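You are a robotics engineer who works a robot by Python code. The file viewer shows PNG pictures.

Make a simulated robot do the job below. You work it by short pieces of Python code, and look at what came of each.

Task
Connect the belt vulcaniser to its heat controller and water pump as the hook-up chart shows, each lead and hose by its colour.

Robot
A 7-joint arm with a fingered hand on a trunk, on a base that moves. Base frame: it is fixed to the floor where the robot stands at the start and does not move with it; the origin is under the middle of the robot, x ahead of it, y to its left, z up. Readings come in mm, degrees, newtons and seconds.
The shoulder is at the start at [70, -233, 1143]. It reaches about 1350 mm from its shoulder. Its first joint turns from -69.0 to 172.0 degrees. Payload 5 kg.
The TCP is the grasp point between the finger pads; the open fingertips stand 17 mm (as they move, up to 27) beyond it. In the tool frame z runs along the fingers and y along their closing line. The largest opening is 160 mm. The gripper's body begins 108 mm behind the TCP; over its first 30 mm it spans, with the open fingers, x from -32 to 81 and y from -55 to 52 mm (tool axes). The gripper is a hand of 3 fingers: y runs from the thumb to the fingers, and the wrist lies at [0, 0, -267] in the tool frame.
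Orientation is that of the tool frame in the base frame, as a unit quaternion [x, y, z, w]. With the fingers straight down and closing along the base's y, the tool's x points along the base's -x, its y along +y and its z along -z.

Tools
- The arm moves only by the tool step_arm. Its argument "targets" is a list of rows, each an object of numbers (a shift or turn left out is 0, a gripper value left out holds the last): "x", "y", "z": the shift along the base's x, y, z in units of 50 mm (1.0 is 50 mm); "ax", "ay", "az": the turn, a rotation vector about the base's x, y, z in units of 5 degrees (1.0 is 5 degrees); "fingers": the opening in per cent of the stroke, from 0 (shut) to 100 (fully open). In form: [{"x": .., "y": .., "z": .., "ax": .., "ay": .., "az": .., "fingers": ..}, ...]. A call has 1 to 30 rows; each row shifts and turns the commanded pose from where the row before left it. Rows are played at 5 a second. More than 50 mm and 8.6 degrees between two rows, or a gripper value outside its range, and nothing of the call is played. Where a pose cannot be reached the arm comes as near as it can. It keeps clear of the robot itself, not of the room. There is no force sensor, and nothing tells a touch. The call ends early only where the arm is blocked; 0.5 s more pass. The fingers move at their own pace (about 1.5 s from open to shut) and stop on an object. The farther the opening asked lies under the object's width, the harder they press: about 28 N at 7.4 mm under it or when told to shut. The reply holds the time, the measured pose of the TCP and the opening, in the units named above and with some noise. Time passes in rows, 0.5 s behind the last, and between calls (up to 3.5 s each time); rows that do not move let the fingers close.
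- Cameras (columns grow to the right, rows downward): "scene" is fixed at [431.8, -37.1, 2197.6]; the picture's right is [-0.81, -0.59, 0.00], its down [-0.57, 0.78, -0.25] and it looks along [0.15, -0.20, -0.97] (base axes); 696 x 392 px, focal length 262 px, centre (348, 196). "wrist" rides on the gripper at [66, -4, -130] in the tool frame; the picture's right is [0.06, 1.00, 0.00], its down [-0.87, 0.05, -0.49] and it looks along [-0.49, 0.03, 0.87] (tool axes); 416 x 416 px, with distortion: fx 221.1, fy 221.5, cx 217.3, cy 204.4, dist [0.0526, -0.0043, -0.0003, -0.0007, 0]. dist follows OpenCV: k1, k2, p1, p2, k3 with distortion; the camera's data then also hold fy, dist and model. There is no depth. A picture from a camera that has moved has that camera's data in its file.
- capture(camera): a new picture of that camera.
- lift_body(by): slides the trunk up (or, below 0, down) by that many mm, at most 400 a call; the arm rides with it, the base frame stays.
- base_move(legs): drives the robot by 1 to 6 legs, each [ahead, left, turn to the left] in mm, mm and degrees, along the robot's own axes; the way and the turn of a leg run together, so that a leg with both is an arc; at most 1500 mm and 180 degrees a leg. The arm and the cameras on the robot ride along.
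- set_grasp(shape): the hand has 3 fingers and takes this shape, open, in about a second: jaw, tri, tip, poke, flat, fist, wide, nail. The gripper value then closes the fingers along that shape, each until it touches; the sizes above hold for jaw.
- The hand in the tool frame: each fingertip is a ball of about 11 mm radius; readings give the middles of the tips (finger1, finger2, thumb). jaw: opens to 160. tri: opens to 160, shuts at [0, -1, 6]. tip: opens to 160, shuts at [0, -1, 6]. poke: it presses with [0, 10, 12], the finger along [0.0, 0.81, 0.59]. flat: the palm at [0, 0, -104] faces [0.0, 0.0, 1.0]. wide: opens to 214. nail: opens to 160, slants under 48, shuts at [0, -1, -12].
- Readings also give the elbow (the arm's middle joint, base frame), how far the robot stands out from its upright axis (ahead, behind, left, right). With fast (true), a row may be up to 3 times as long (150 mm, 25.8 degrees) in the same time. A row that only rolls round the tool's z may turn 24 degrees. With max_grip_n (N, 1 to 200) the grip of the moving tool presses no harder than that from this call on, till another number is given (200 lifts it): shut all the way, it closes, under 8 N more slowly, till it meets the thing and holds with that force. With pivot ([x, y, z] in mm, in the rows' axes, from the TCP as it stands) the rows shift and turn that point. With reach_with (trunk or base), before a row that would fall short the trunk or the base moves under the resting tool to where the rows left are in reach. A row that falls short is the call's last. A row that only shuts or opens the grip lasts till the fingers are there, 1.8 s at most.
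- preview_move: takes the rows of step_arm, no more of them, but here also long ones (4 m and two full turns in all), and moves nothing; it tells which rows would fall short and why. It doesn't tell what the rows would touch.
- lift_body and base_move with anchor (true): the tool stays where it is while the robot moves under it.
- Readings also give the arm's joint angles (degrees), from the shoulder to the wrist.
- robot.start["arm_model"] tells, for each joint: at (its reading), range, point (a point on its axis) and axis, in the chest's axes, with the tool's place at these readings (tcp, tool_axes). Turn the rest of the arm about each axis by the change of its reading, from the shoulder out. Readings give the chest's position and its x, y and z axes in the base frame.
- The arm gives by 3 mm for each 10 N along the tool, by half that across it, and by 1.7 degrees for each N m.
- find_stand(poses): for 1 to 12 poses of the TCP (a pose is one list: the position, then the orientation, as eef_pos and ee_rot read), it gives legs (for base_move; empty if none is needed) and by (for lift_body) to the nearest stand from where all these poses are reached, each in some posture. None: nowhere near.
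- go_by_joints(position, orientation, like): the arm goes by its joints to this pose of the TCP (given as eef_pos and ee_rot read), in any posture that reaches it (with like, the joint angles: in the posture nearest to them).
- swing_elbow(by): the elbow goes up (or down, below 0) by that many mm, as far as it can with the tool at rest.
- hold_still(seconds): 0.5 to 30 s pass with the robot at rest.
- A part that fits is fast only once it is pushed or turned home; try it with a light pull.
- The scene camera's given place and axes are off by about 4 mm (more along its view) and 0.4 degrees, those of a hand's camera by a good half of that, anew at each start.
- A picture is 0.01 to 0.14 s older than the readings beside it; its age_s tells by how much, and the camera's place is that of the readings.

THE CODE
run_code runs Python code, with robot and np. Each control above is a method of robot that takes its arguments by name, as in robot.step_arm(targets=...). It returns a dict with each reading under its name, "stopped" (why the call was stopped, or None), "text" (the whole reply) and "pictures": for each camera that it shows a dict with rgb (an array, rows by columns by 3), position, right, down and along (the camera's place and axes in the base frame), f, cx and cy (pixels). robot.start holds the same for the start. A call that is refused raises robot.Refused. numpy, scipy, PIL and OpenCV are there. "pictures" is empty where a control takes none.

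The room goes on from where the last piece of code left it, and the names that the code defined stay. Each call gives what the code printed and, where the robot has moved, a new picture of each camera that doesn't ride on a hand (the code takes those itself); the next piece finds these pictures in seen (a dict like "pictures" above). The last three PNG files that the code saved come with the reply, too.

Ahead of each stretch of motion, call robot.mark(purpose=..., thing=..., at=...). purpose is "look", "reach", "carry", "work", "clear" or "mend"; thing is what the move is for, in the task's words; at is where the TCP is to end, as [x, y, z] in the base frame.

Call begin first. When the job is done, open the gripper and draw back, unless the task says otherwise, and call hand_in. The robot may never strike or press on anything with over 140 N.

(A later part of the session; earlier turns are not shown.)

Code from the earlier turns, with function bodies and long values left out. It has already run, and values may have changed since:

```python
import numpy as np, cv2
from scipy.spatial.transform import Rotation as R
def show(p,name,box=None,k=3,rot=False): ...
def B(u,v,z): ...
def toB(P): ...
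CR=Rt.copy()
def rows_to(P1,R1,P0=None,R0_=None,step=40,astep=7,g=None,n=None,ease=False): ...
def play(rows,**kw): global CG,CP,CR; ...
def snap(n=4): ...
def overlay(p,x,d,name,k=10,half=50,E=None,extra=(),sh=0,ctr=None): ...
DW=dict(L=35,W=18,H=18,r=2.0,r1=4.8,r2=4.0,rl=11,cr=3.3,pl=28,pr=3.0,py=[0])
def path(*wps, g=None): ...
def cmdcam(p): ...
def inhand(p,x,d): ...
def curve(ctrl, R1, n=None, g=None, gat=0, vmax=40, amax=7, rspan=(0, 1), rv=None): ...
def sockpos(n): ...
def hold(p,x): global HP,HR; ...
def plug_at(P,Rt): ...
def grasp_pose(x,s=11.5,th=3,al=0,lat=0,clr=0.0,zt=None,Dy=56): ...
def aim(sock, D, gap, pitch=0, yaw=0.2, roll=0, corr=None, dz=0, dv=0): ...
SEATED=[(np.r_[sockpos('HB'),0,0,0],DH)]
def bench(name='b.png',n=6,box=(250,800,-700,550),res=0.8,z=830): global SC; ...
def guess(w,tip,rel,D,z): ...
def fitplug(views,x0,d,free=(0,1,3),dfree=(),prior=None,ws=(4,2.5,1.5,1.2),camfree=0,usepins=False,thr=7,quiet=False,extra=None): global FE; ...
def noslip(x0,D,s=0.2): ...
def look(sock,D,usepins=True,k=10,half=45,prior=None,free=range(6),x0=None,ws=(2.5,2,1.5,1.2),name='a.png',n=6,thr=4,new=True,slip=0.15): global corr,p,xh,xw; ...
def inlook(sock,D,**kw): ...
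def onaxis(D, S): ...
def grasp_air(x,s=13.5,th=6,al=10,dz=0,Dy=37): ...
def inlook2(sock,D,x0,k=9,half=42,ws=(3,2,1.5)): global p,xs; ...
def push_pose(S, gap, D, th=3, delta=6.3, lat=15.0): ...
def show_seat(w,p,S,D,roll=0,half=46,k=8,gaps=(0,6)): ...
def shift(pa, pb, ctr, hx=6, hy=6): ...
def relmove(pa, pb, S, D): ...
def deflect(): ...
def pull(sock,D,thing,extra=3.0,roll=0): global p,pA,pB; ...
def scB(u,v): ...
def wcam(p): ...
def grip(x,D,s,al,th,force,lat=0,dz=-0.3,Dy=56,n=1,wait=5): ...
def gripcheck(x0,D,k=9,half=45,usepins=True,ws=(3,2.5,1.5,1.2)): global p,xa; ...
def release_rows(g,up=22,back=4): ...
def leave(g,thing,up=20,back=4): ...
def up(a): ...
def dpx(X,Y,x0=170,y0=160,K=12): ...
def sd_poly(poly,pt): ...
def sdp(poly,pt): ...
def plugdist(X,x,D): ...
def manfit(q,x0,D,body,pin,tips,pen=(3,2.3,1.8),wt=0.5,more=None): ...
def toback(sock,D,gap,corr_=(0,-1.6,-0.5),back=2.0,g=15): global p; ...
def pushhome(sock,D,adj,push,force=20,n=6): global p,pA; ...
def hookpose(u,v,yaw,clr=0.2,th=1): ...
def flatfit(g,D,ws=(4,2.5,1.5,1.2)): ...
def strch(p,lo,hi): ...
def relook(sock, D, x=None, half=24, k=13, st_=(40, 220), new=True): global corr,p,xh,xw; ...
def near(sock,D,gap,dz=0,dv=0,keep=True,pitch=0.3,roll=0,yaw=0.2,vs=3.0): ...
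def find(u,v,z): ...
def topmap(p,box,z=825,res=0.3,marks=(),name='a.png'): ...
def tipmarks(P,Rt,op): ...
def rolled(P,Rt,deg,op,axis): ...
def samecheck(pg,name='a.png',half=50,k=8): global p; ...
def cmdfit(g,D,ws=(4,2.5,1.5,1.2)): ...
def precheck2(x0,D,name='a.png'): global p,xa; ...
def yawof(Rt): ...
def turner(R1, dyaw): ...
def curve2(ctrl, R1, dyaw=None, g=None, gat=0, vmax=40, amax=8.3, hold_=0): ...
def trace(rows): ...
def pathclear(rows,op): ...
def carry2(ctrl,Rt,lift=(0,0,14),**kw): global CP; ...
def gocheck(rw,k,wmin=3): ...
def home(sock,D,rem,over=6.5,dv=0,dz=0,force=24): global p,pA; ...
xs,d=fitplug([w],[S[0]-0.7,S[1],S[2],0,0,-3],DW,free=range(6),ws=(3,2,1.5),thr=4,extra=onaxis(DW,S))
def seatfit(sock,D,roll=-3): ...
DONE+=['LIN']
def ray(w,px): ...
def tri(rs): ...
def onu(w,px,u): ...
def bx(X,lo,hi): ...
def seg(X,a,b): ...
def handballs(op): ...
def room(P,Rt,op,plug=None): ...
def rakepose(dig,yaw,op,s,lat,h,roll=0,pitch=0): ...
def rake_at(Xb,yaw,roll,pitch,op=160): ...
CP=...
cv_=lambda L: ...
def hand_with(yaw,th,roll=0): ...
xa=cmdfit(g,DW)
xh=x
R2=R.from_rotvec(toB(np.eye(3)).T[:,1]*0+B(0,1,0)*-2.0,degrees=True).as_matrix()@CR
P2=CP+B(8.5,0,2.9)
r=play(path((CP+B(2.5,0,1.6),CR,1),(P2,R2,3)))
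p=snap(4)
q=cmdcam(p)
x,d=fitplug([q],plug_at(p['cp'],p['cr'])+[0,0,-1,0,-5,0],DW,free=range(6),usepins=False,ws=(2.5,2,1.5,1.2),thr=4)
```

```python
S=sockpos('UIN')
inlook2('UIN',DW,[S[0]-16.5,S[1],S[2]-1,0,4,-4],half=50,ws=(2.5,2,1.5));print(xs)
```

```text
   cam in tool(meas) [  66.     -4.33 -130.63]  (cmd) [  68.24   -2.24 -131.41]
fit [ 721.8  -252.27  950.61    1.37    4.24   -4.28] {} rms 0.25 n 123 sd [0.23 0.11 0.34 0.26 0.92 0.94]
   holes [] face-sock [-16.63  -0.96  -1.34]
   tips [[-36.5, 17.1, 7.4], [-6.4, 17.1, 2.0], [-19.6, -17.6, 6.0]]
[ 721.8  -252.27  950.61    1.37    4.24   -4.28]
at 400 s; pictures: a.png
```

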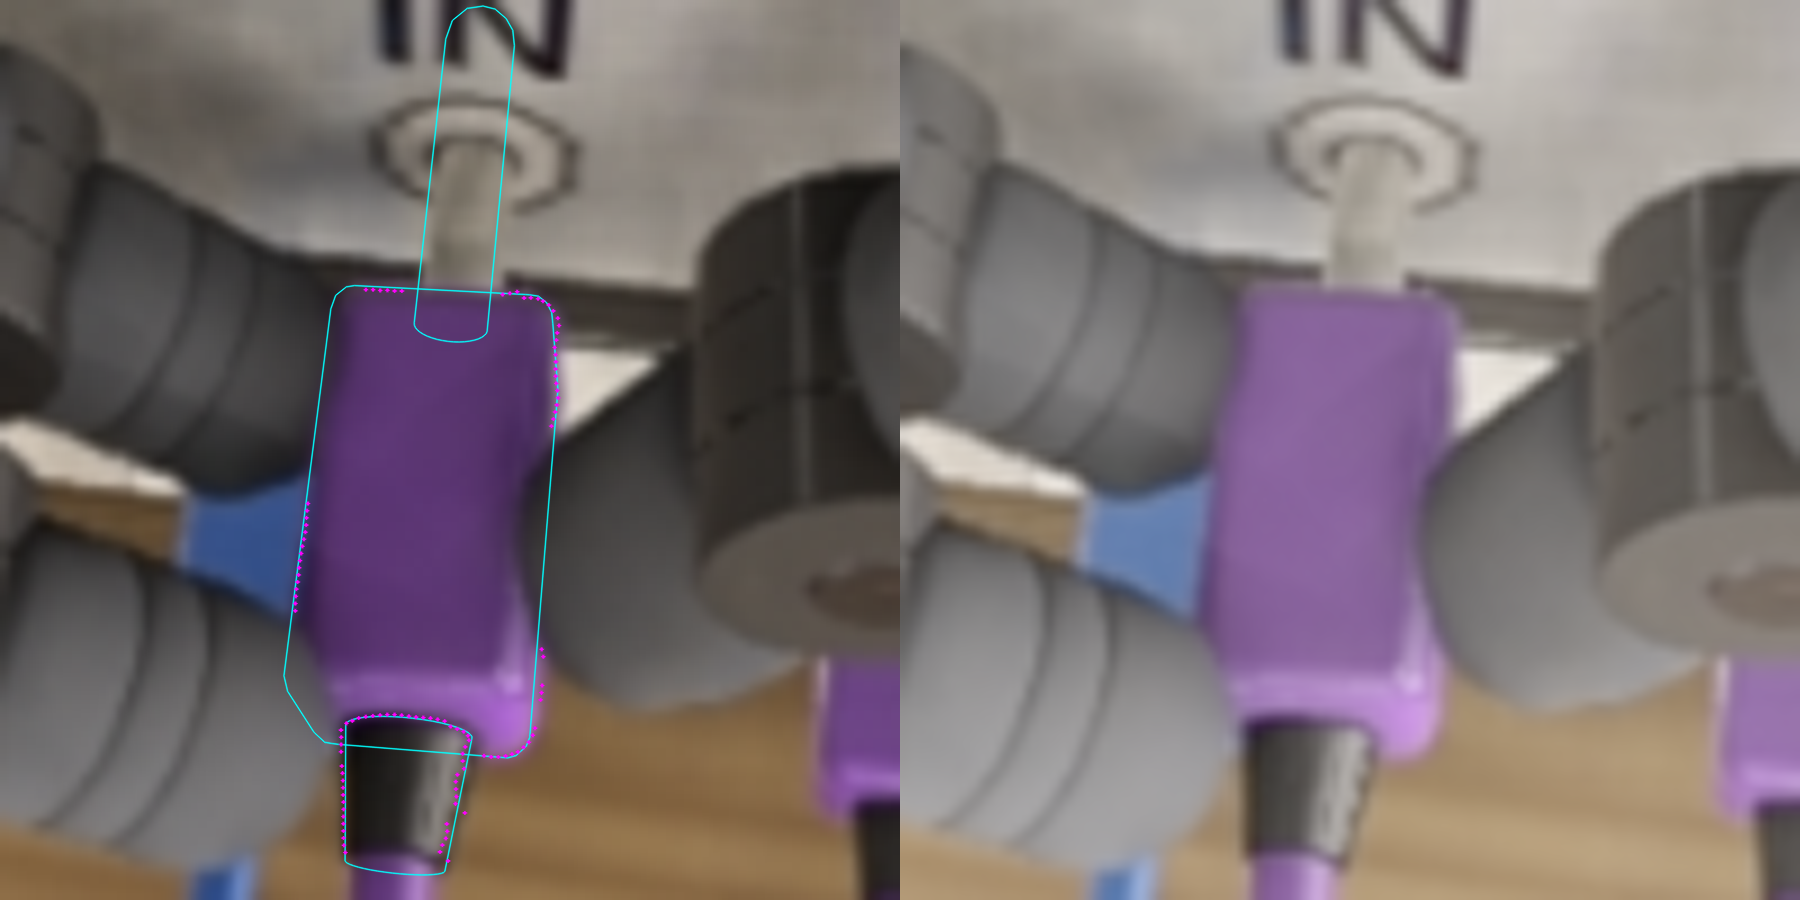

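```python
r=play(path((CP+B(0.5,0.6,1.8),CR,1),(CP+B(3.5,0.6,2.0),CR,2)));print(r['fingertips'])
inlook2('UIN',DW,[S[0]-11,S[1],S[2]-0.5,0.5,2,-4],half=50,ws=(3,2,1.5));print(xs,deflect())
```

```text
t 401.0 stopped None B [ 705.76 -251.36  960.9 ] w 14.8 q [83.9, 56.2, -105.1, 80.9, -73.1, 1.5, 32.4] elbB [ 379. -443. 1476.]
   err B [-2.64  2.31  0.41] rot [-0.47  0.53 -0.23] chest [-82.6, 182.5, 1521.6]
[[15.4, 17.8, 4.7], [-15.1, 16.7, 5.6], [-0.3, -17.5, 3.6]]
   cam in tool(meas) [  66.67   -5.06 -129.8 ]  (cmd) [  67.94   -1.35 -130.72]
fit [ 726.15 -251.53  951.14    0.59    3.28   -7.15] {} rms 0.25 n 121 sd [0.24 0.13 0.31 0.28 1.01 1.02]
   holes [] face-sock [-12.29  -0.22  -0.81]
   tips [[-36.5, 17.4, 8.2], [-6.4, 17.8, 3.4], [-19.1, -17.1, 7.3]]
[ 726.15 -251.53  951.14    0.59    3.28   -7.15] -1.3129891921122754
at 401 s; pictures: scene, a.png
```

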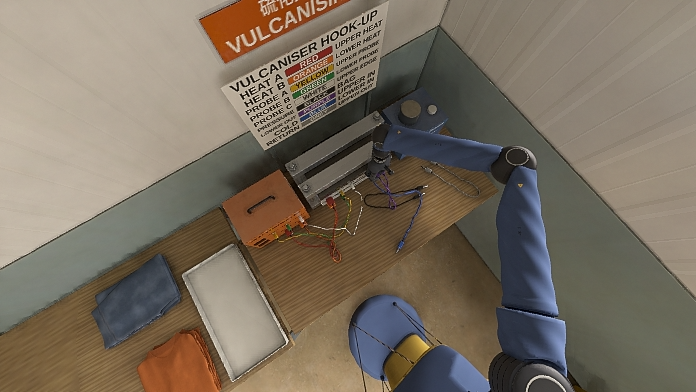

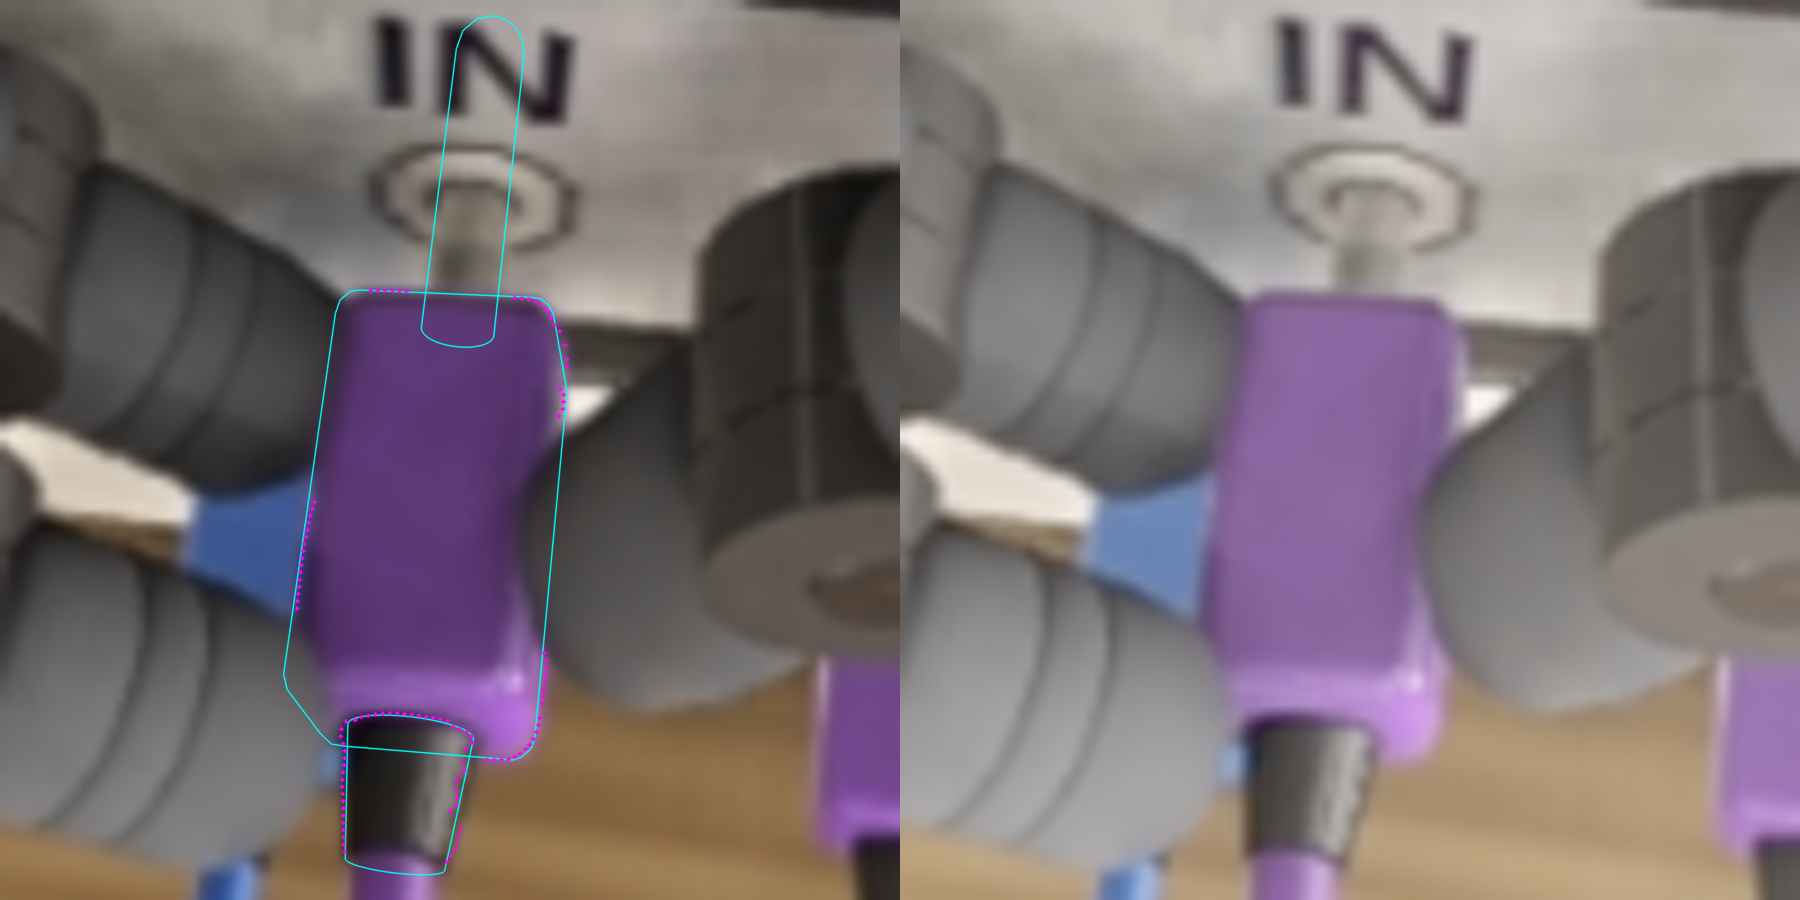

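```python
def toslide(sock,D,gap,err=(-0.7,2.7,0.7),g=15,roll=0):
    S=sockpos(sock);Pq,Rq=grasp_pose(np.array([S[0]-gap,S[1],S[2],0.2]),s=12.6,al=8,th=3,zt=S[2]-11.2,Dy=38);Pq=Pq-B(*err)
    print('   move',toB(Pq-CP),room(Pq+B(*err),Rq,24));d0=B(-1.2,0,0)
    r=play([dict(x=d0[0]/50,y=d0[1]/50,fingers=g),{}]+rows_to(Pq,Rq,CP+d0,CR,n=3))
    inlook2(sock,D,[S[0]-gap,S[1],S[2]-0.6,0,2.5,roll],half=50);print(xs)
toslide('UIN',DW,12.3,roll=-5)
```

```text
move [-6.86 -1.47 -2.73] {'platen': 15.1, 'beam': 30.6, 'rod': 85.1, 'pump': 128.2, 'seated': 43.5, 'hoseA': 56.3, 'bench': 118.6}
t 402.4 stopped None B [ 701.63 -251.75  958.8 ] w 24.1 q [83.3, 60.4, -104.7, 88.2, -67.2, -5.0, 30.2] elbB [ 353. -474. 1477.]
   err B [0.1  3.39 1.04] rot [-0.21  0.11 -0.04] chest [-82.3, 182.1, 1521.6]
   cam in tool(meas) [  65.76   -4.39 -129.37]  (cmd) [  64.82   -0.59 -130.58]
fit [ 727.15 -251.61  950.17    0.39    2.9    -5.65] {} rms 0.27 n 204 sd [0.36 0.08 0.49 0.23 0.94 0.64]
   holes [] face-sock [-11.29  -0.31  -1.78]
   tips [[-42.6, 19.5, 3.7], [-12.9, 23.2, 3.7], [-21.8, -22.5, 6.2]]
[ 727.15 -251.61  950.17    0.39    2.9    -5.65]
at 402 s; pictures: scene, a.png
```

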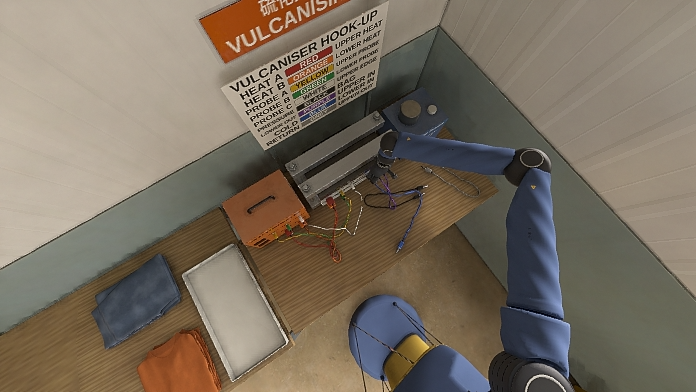

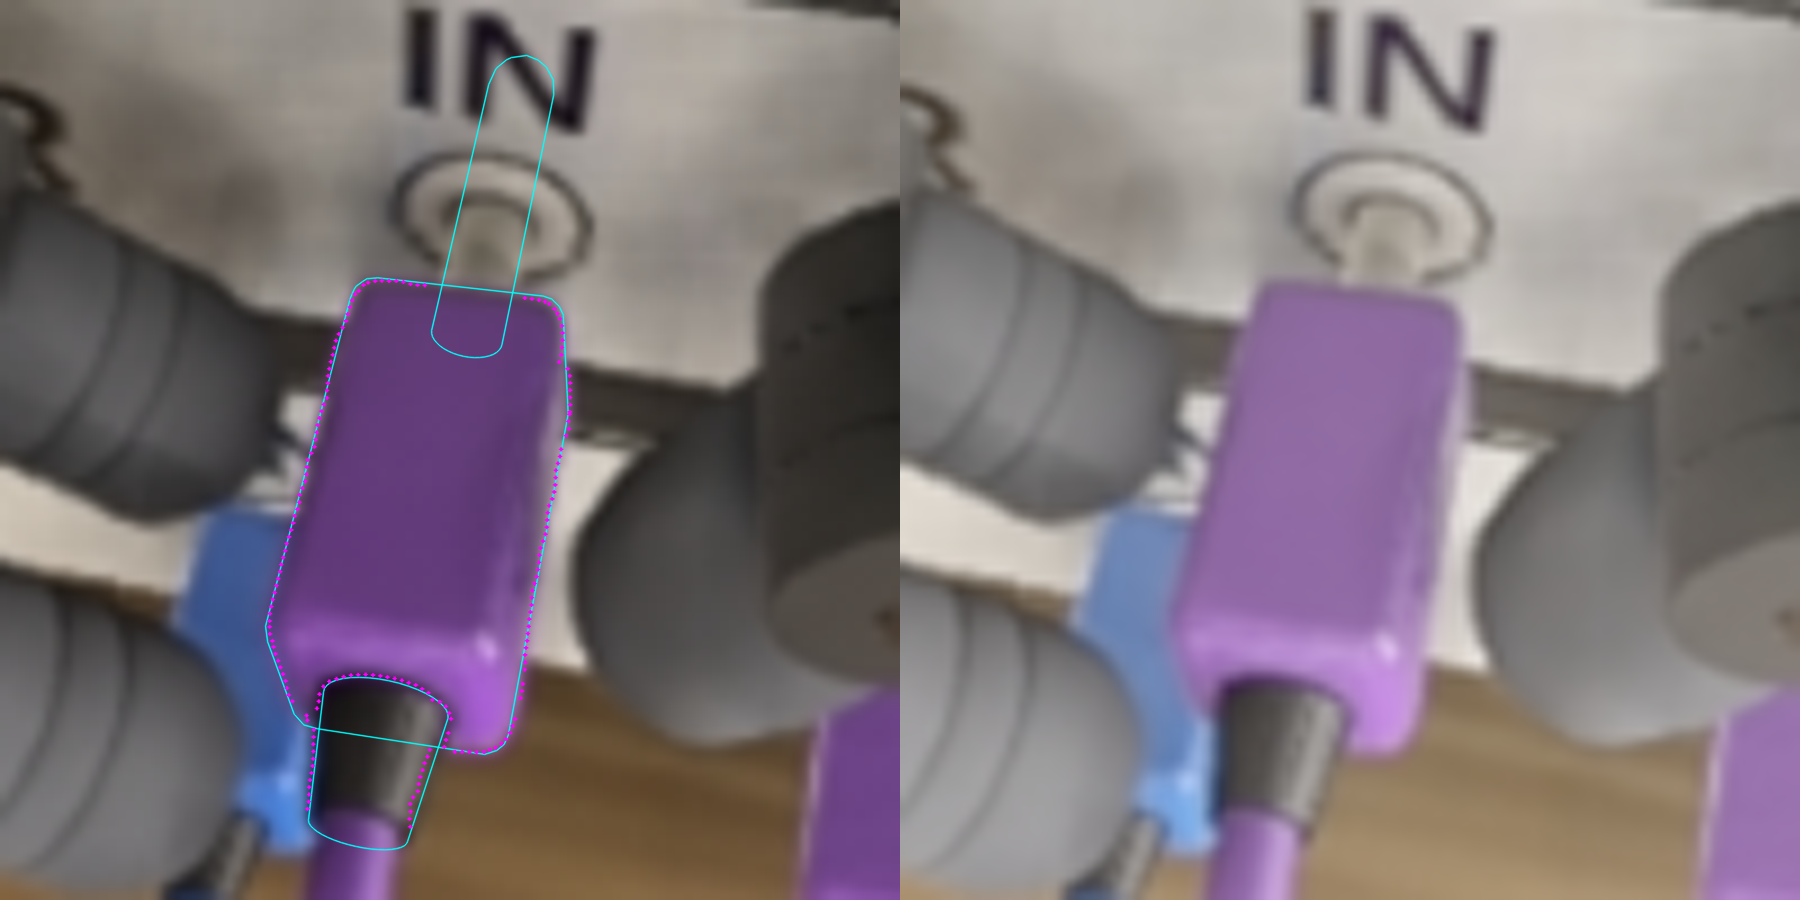

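```python
r=play(rows_to(CP+B(0,-0.9,-3.0),CR,n=1)+[dict(fingers=0),{},{},{}],max_grip_n=24);print(r['fingertips'])
home('UIN',DW,11.8,dz=1.7);seatfit('UIN',DW,-5)
```

```text
t 404.1 stopped None B [ 702.15 -252.84  955.4 ] w 10.0 q [83.0, 60.4, -104.7, 88.0, -66.9, -5.1, 30.1] elbB [ 350. -473. 1478.]
   err B [0.62 3.2  0.64] rot [-0.21  0.11 -0.04] chest [-81.6, 180.9, 1522.2]
[[15.7, 15.1, 6.6], [-14.6, 16.6, 7.4], [-0.1, -17.5, 5.6]]
t 405.9 stopped None B [ 715.75 -253.45  955.9 ] w 9.8 q [83.0, 59.0, -104.5, 85.2, -67.4, -3.9, 28.8] elbB [ 363. -465. 1476.]
   err B [-4.08  2.6  -0.56] rot [-0.32  0.55 -0.04] chest [-82.5, 181.2, 1521.6]
[[15.0, 16.2, 6.5], [-14.6, 16.6, 7.4], [-0.4, -16.7, 4.6]]
   cam in tool(meas) [  68.11   -4.22 -130.8 ]  (cmd) [  70.45   -0.49 -131.17]
   deflect -3.4559120101165326 []
fit [ 738.6  -251.27  951.66    1.88   -0.94   -3.97] {} rms 0.29 n 98 sd [0.3  0.17 0.31 0.37 0.87 1.09]
   face-sock [ 0.16  0.04 -0.29] [ 1.88 -0.94 -3.97] (-1.0, 99)
at 406 s; pictures: scene, a.png
```

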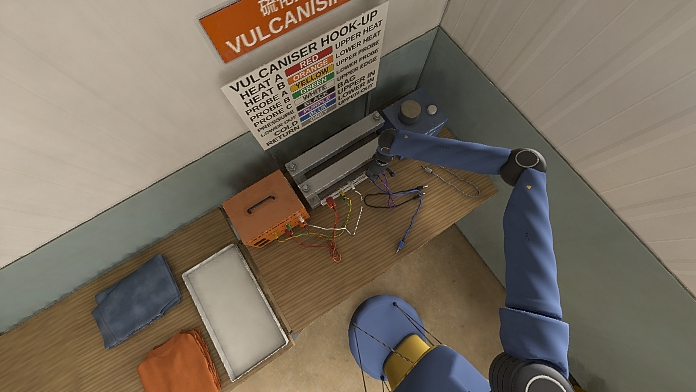

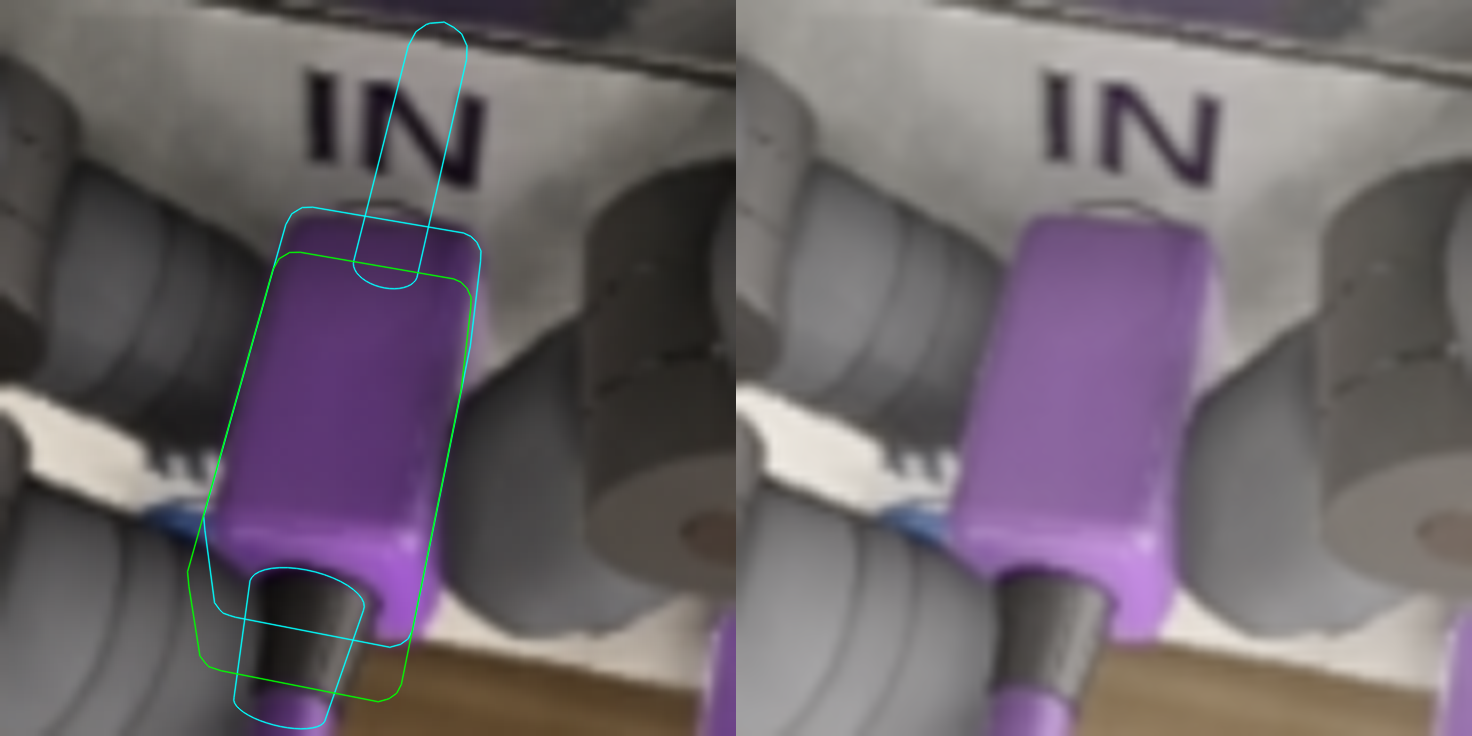

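```python
pull('UIN',DW,'purple hose at UPPER IN',extra=4.0);seatfit('UIN',DW,-4)
bench('b.png',n=10,box=(250,800,-760,350),res=0.65)
```

```text
t 406.6 stopped None B [ 714.3  -252.72  956.5 ] w 9.9 q [83.1, 59.3, -105.1, 85.9, -66.6, -4.3, 29.2] elbB [ 360. -465. 1478.]
   err B [1.92 3.33 0.04] rot [-0.21  0.11 -0.16] chest [-80.4, 180.4, 1526.3]
   cam in tool(meas) [  66.72   -4.77 -129.52]  (cmd) [  64.05   -1.13 -129.63]
   panel moved 0.23 plug moved 0.88 plug toward panel 0.66
   deflection now 2.3
fit [ 738.03 -250.47  951.8     2.43   -1.18   -0.79] {} rms 0.34 n 103 sd [0.32 0.14 0.3  0.33 0.87 0.98]
   face-sock [-0.41  0.83 -0.16] [ 2.43 -1.18 -0.79] (0.3, 99)
at 407 s; pictures: scene, a.png, b.png
```

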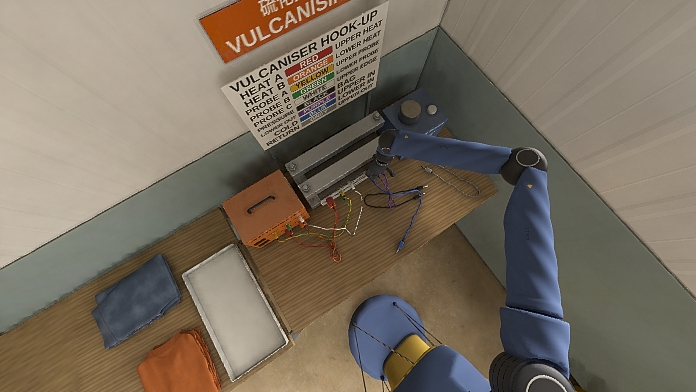

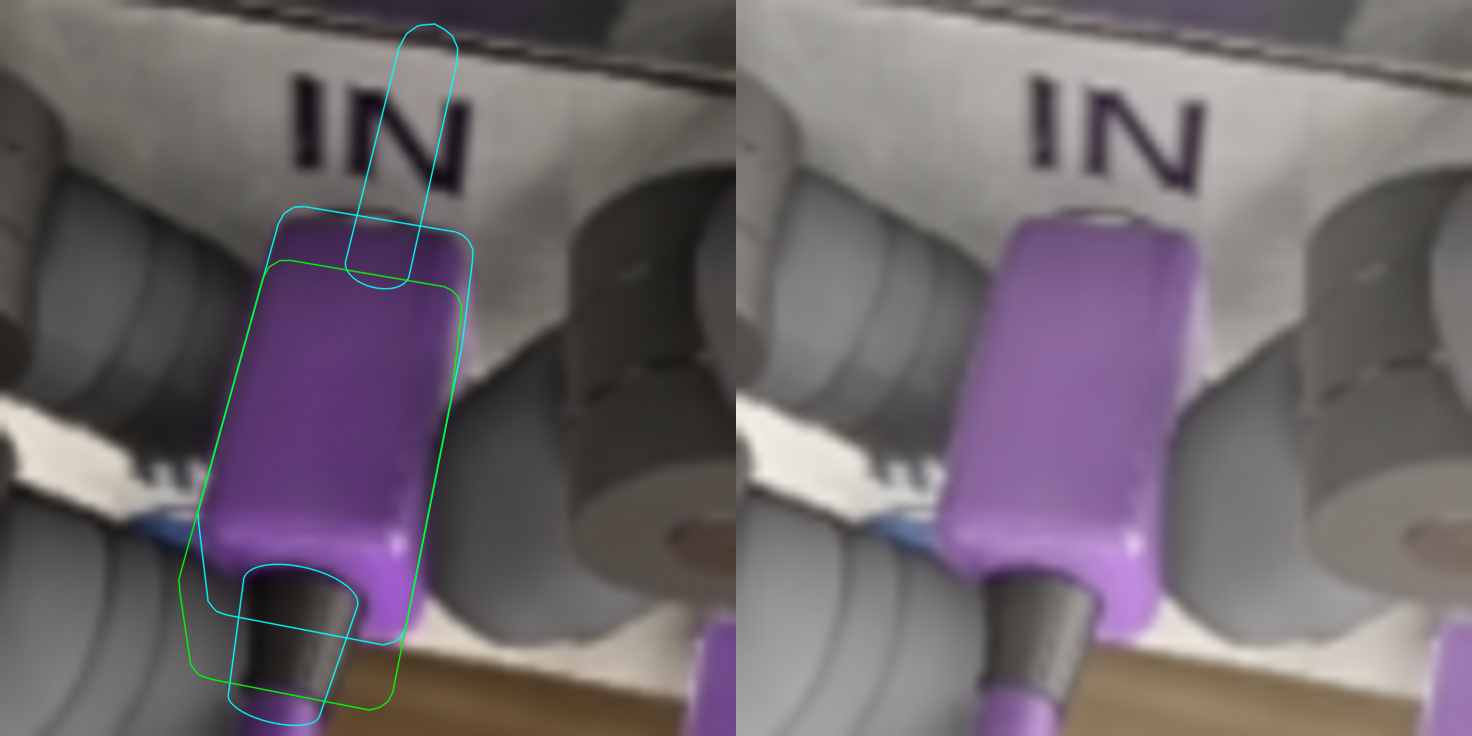

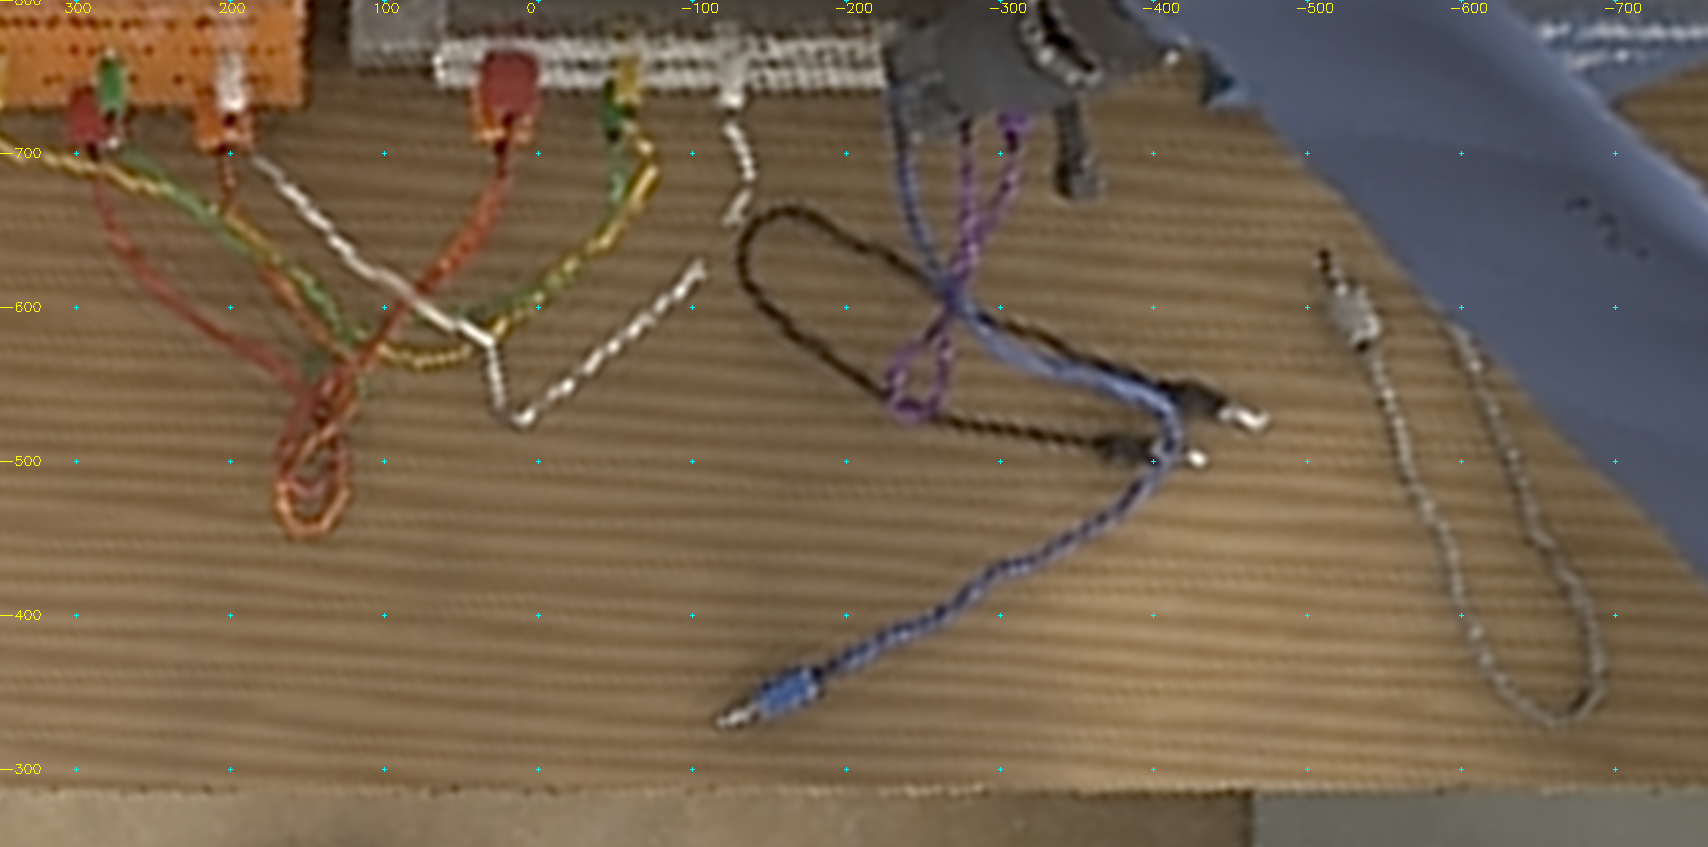

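```python
DONE+=['UIN'];SEATED.append((np.r_[sockpos('UIN'),0,0,0],DW))
leave(15,'purple hose at UPPER IN',up=26,back=8)
xA=np.array([346,-156,830.6,113,0,0.])
Pg,Rg=grasp_pose(xA,s=12,al=8,th=4,clr=0,Dy=38);Ppre=Pg+[0,0,38]+B(1,-2.5,0)
rw=curve2([CP+B(-80,0,20),Ppre+[0,0,110],Ppre],Rg,g=17,vmax=42,hold_=1)
print(len(rw),[min(list(room(a,b,27).values())[:6]) for a,b in trace(rw)]);pv=robot.preview_move(targets=rw);print(pv['text'])
if pv['text'].startswith('every row'):
    robot.mark(purpose='reach',thing='free blue hose plug',at=Pg.tolist())
    r=play(rw)
    p=snap(6);show(p,'b.png',k=3,rot=True)
```

```text
t 408.5 stopped None B [ 704.88 -252.98  983.7 ] w 25.0 q [84.7, 60.9, -104.0, 88.8, -69.0, -4.6, 30.4] elbB [ 349. -477. 1488.]
   err B [0.5  3.06 1.24] rot [-0.18 -0.   -0.16] chest [-81.5, 181.1, 1525.8]
17 [11.8, 21.9, 34.0, 46.8, 64.6, 86.2, 108.3, 131.2, 152.5, 165.6, 180.6, 196.2, 211.1, 222.6, 230.4, 232.9, 230.9]
every row is in reach
fingertips at the last pose, as now bent (base frame): [[252.0, -311.0, 872.0], [247.0, -282.0, 874.0], [295.0, -288.0, 875.0]]
t 412.3 stopped None B [ 357.22 -178.37  878.9 ] w 28.7 q [75.5, 72.5, -116.7, 124.8, -54.6, -22.7, -65.6] elbB [ 248. -551. 1457.]
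   err B [-0.44  2.55  1.19] rot [ 0.24 -0.37 -0.15] chest [-83.7, 180.7, 1524.4]
   cam in tool(meas) [  65.58   -3.65 -130.72]  (cmd) [  63.13   -3.43 -131.74]
at 412 s; pictures: scene, b.png
```

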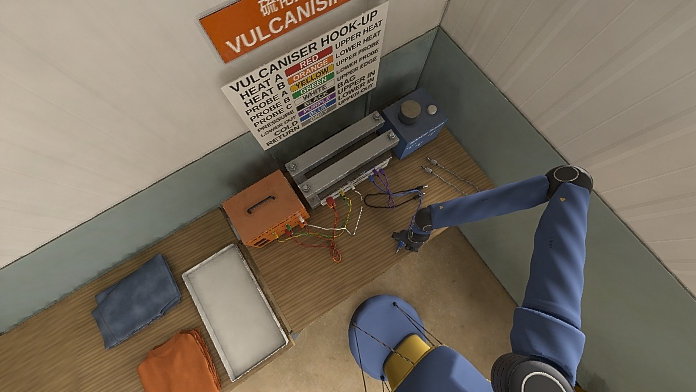

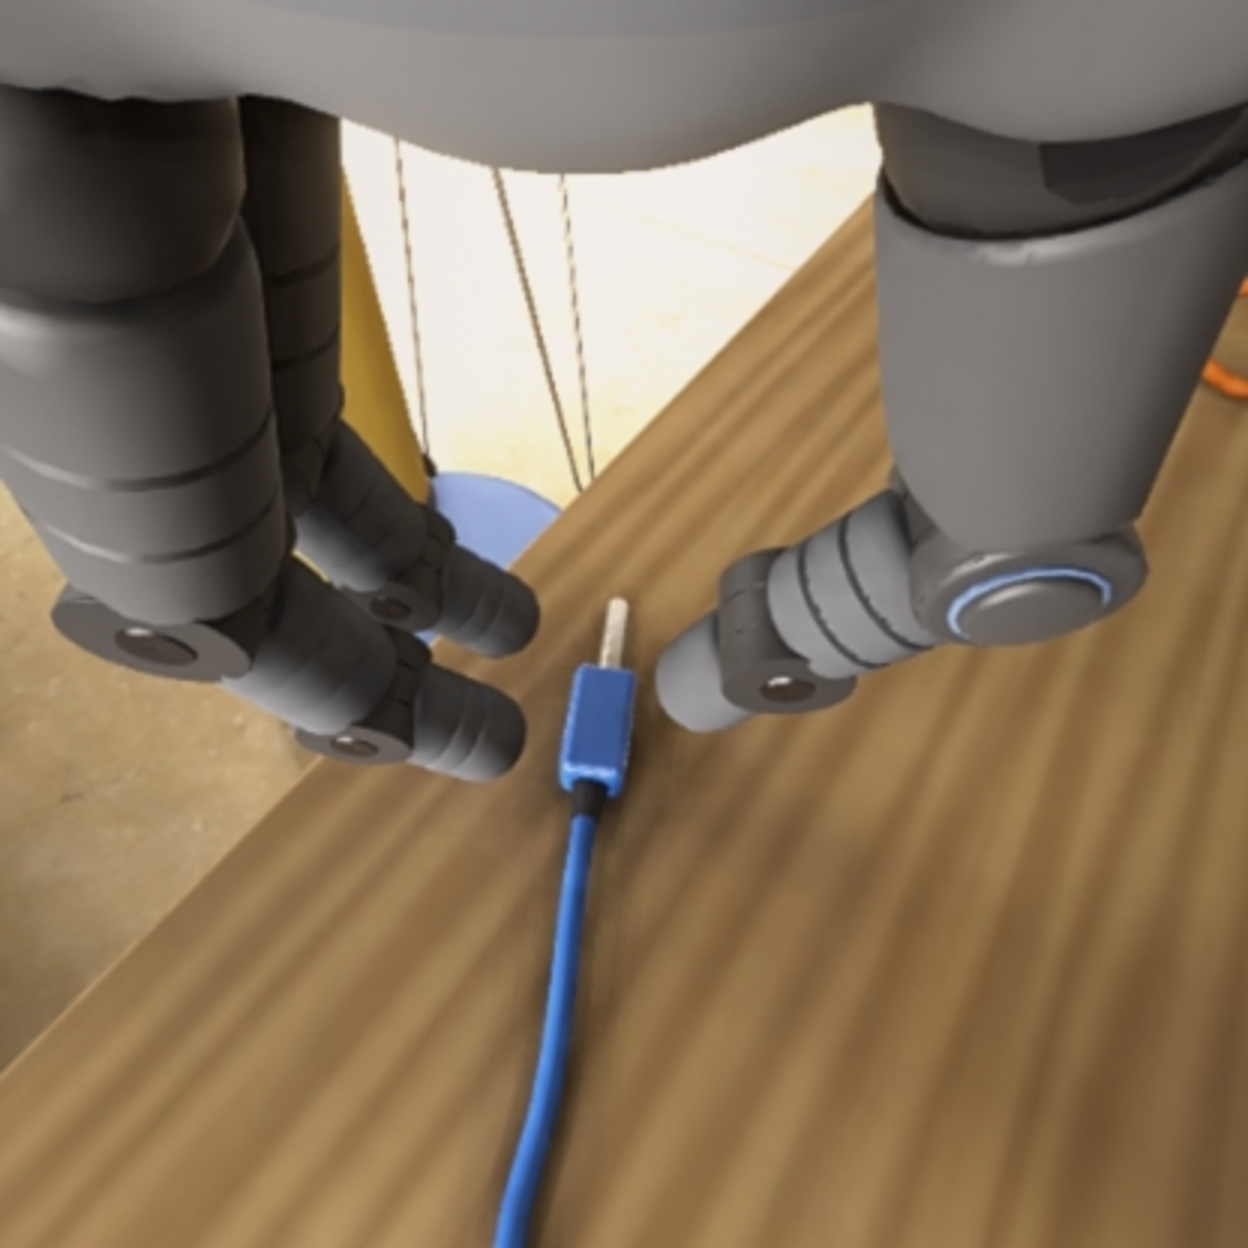

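```python
def descend(tip,rel,s,al,th,clr=0.8,g=16,lat=0):
    global xa
    g_=guess(cmdcam(p),tip,rel,DW,829.7);xa=cmdfit(g_,DW);inhand(p,xa,DW);overlay(cmdcam(p),xa,DW,'b.png',6,55,FE[0][0]);print(g_,xa)
    if np.linalg.norm(xa[:2]-g_[:2])>2.5: print('fit doubtful');return
    Pg,Rg=grasp_pose(xa,s=s,al=al,th=th,clr=clr,Dy=38,lat=lat)
    play(curve([Pg+[0,0,22],Pg],Rg,g=g,vmax=13));precheck2(xa,DW);print(xa)
descend((618,598),(584,817),11.5,8,4)
```

```text
len 72.8
fit [ 347.94 -158.71  829.13  115.87    0.      0.  ] {} rms 0.23 n 219 sd [0.07 0.1  0.15]
   tips in plug frame [[-40.3, 23.7, 40.8], [-10.7, 26.2, 44.0], [-22.0, -25.3, 45.2]]
[ 347.4  -158.45  829.7   116.24    0.      0.  ] [ 347.94 -158.71  829.13  115.87    0.      0.  ]
t 413.5 stopped None B [ 359.29 -177.05  841.3 ] w 25.5 q [73.6, 70.0, -119.0, 121.5, -50.3, -23.7, -69.9] elbB [ 263. -540. 1444.]
   err B [-0.2   3.07  0.79] rot [-0.03 -0.35 -0.17] chest [-84.3, 181.6, 1522.8]
   cam in tool(meas) [  65.67   -3.97 -129.01]  (cmd) [  62.46   -4.71 -129.88]
fit [ 347.91 -159.32  830.08  116.13    0.      0.  ] {} rms 0.21 n 231 sd [0.06 0.08 0.13]
   tips in plug frame [[-41.0, 19.6, 2.5], [-11.4, 23.3, 4.5], [-19.9, -25.8, 6.0]]
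[ 347.91 -159.32  830.08  116.13    0.      0.  ]
at 414 s; pictures: scene, b.png, a.png
```

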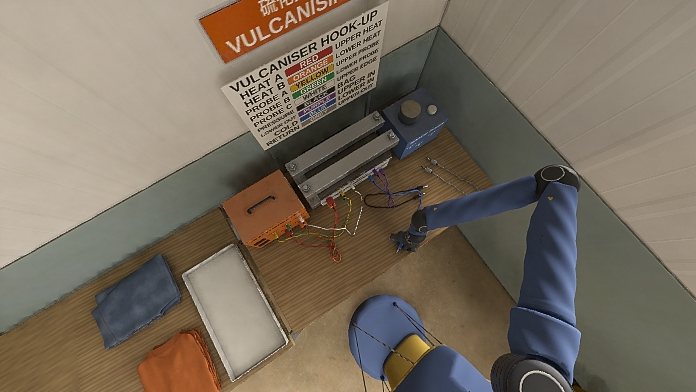

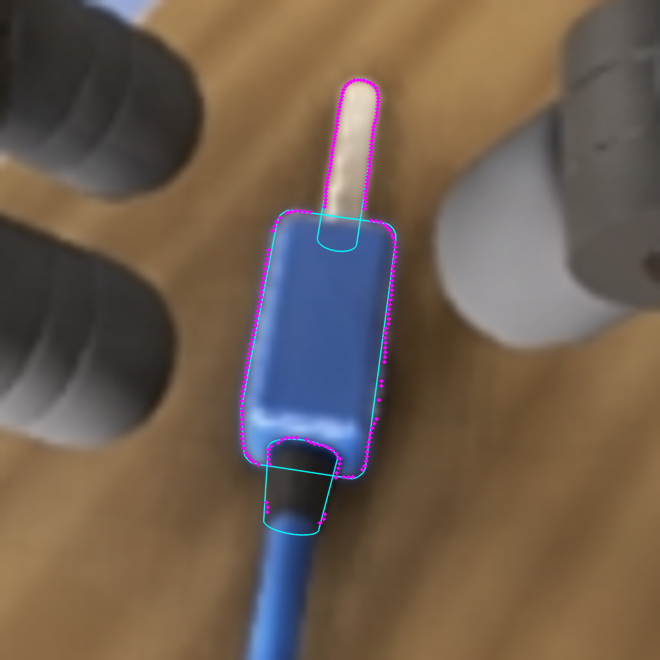

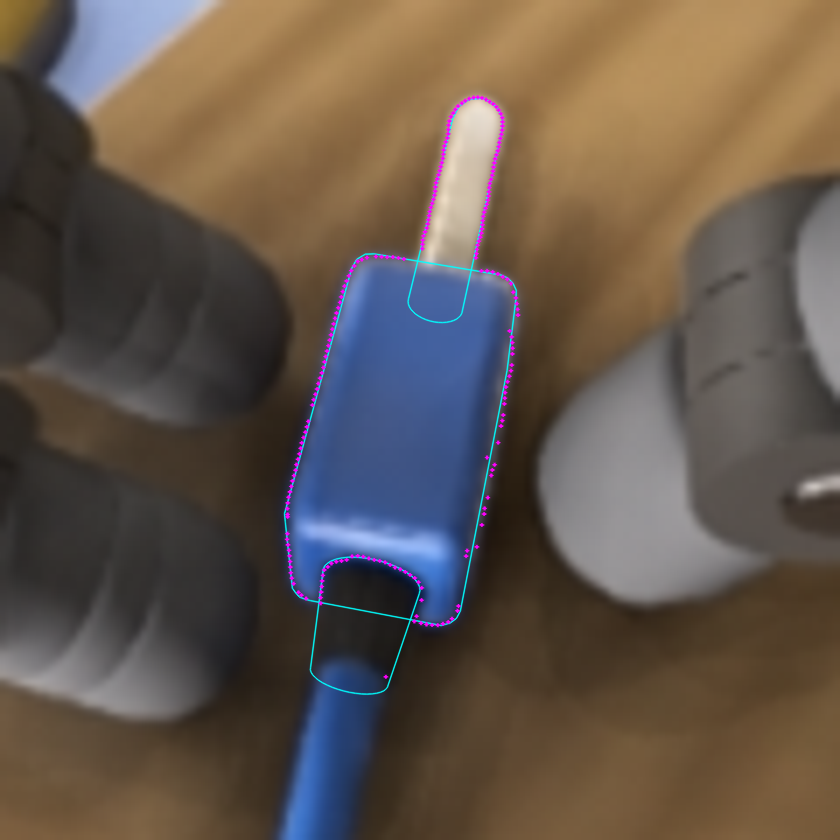

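```python
grip(xa,DW,s=11.7,al=8,th=4,force=17,dz=-2.6,Dy=38)
gripcheck(xa,DW);pg=p
P1,R1=aim('COLD',DW,10,pitch=xa[4],roll=xa[5],corr=np.array([-0.5,3,0.5,0,0,0]),dz=0.6)
rw=carry2([CP+B(5,-30,110),B(430,-480,990),P1+B(-90,0,40),P1+B(-40,0,0),P1],R1,vmax=34,hold_=0)
print(len(rw),toB(P1),[min(list(room(a,b,12).values())[:6]) for a,b in trace(rw)]);print([(toB(a).round(0).tolist(),round(yawof(b))) for a,b in trace(rw)])
print(robot.preview_move(targets=rw)['text'])
```

```text
adjust [ 0.15 -0.73 -2.6 ] 0.3
t 415.4 stopped None B [ 359.7 -177.   838.5] w 12.8 q [73.5, 69.9, -119.1, 121.3, -50.3, -23.6, -70.5] elbB [ 266. -538. 1443.]
   err B [0.05 3.86 0.59] rot [-0.13 -0.33 -0.02] chest [-84.7, 181.7, 1522.8]
[[14.3, 17.5, 6.0], [-15.0, 16.9, 6.4], [-0.4, -16.8, 4.1]]
   cam in tool(meas) [  66.84   -2.41 -131.12]  (cmd) [  62.97   -4.17 -131.82]
fit [ 347.45 -159.53  829.55  115.03    0.49   -1.46] {} rms 0.18 n 154 sd [0.13 0.17 0.28 0.16 0.36 0.88]
   tips in plug frame [[-40.9, 13.0, 1.9], [-11.9, 17.0, 3.4], [-21.1, -18.7, 4.2]]
25 [ 675.39 -566.95  887.4 ] [206.4, 209.0, 211.7, 219.4, 216.1, 208.6, 200.6, 191.6, 183.3, 177.3, 172.7, 171.1, 173.4, 179.6, 180.1, 183.5, 167.6, 149.8, 132.1, 114.8, 96.1, 78.2, 62.4, 47.9, 34.5]
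[([360.0, -181.0, 843.0], 124), ([360.0, -181.0, 847.0], 124), ([360.0, -181.0, 852.0], 124), ([361.0, -186.0, 864.0], 121), ([363.0, -196.0, 877.0], 115), ([367.0, -211.0, 891.0], 110), ([373.0, -230.0, 903.0], 104), ([380.0, -251.0, 914.0], 98), ([389.0, -276.0, 923.0], 92), ([400.0, -302.0, 931.0], 87), ([413.0, -329.0, 937.0], 81), ([427.0, -357.0, 942.0], 75), ([443.0, -385.0, 944.0], 70), ([460.0, -413.0, 945.0], 64), ([479.0, -439.0, 944.0], 58), ([499.0, -465.0, 941.0], 52), ([521.0, -488.0, 937.0], 47), ([542.0, -509.0, 932.0], 41), ([564.0, -527.0, 925.0], 35), ([586.0, -542.0, 917.0], 30), ([607.0, -553.0, 909.0], 24), ([627.0, -561.0, 901.0], 18), ([646.0, -565.0, 894.0], 12), ([662.0, -567.0, 889.0], 9), ([675.0, -567.0, 887.0], 9)]
every row is in reach
fingertips at the last pose, as now bent (base frame): [[421.0, -747.0, 882.0], [450.0, -753.0, 884.0], [429.0, -782.0, 885.0]]
at 415 s; pictures: scene, a.png
```

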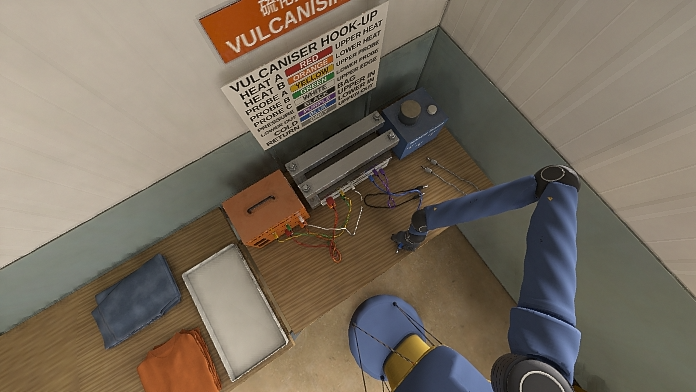

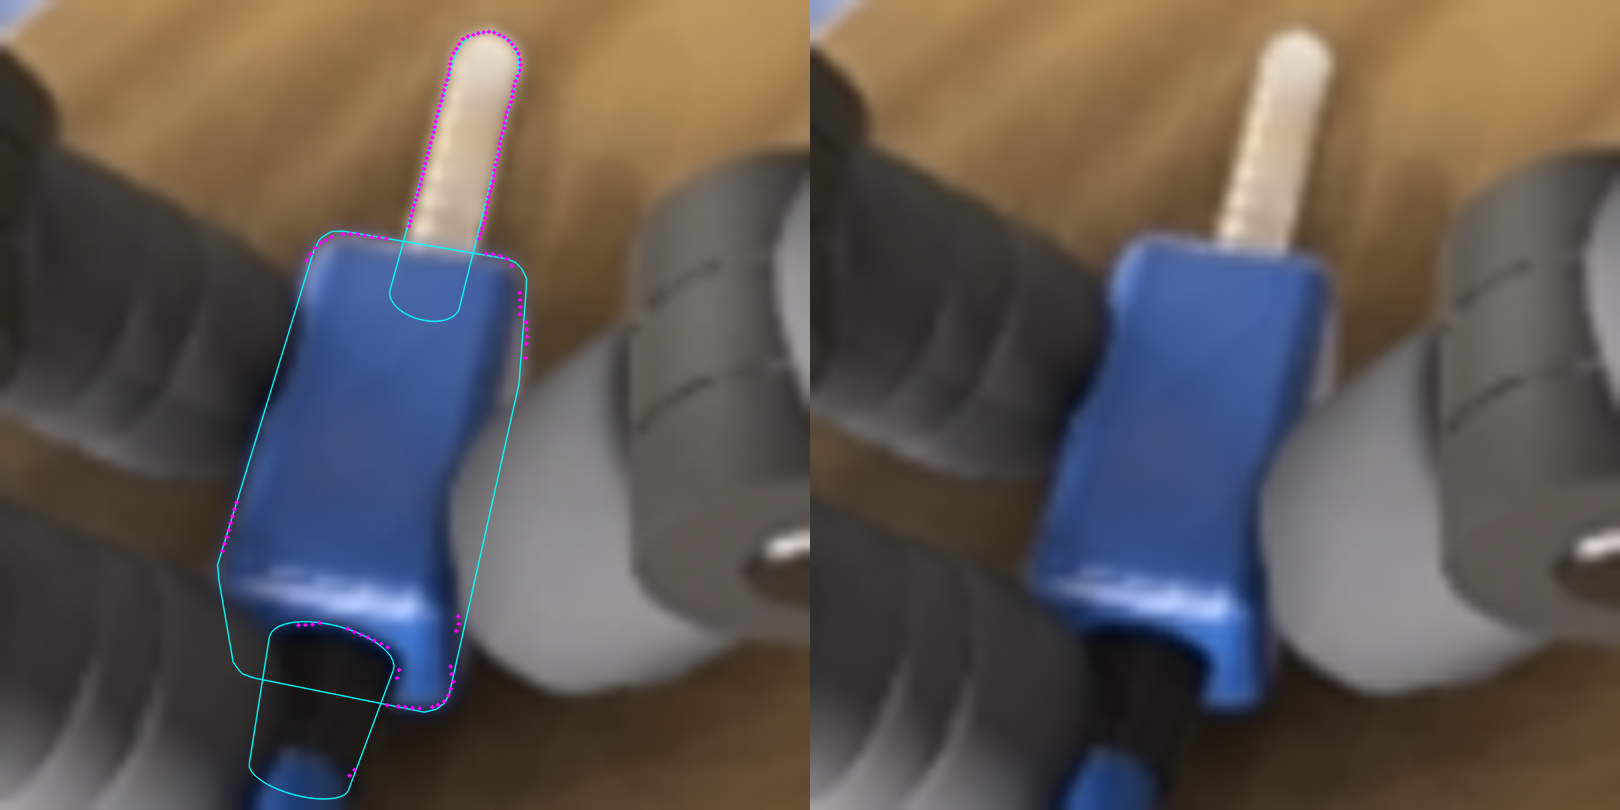

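```python
robot.mark(purpose='carry',thing='blue hose to COLD',at=P1.tolist())
if gocheck(rw,3):
    look('COLD',DW,k=9,half=50);show(p,'b.png',k=3,rot=True)
    bench('c.png',n=6,box=(250,800,-760,0),res=0.65)
```

```text
t 416.3 stopped None B [ 359.9  -177.25  853.4 ] w 12.6 q [74.4, 70.7, -118.4, 122.5, -51.8, -23.3, -69.8] elbB [ 261. -542. 1448.]
   err B [0.25 3.61 1.49] rot [-0.03 -0.36 -0.02] chest [-84.7, 181.7, 1522.8]
[[14.3, 17.5, 6.0], [-15.0, 16.9, 6.4], [-0.4, -16.8, 4.1]]
t 421.1 stopped None B [ 676.41 -563.85  890.1 ] w 12.5 q [78.2, 70.2, -110.3, 66.0, -55.3, 7.4, 0.6] elbB [ 271. -537. 1463.]
   err B [1.02 3.1  2.7 ] rot [-0.11  0.08  0.12] chest [-82.2, 179.4, 1522.8]
[[14.3, 17.5, 6.0], [-15.0, 16.9, 6.4], [-0.4, -16.8, 4.1]]
   cam in tool(meas) [  67.81   -4.06 -129.43]  (cmd) [  65.9    -1.15 -132.16]
fit [ 700.05 -564.97  878.78    1.08    1.07   -3.93] {} rms 0.16 n 180 sd [0.18 0.12 0.35 0.23 0.61 0.96]
   tips in plug frame [[-40.9, 13.6, 3.2], [-11.8, 17.1, 4.5], [-21.5, -18.4, 3.9]]
   moved in hand [ 0.18 -0.14 -0.26  0.88  0.58 -2.46] tip [0.17 0.32 0.05]
   holes seen [] [0. 0. 0. 0. 0. 0.]
   world plug [ 700.79 -562.23  881.11    1.29    1.06   -4.16] tip-sock [-8.6   0.17  2.46] face-sock [-38.59  -0.5    1.91]
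at 424 s; pictures: scene, a.png, b.png, c.png
```

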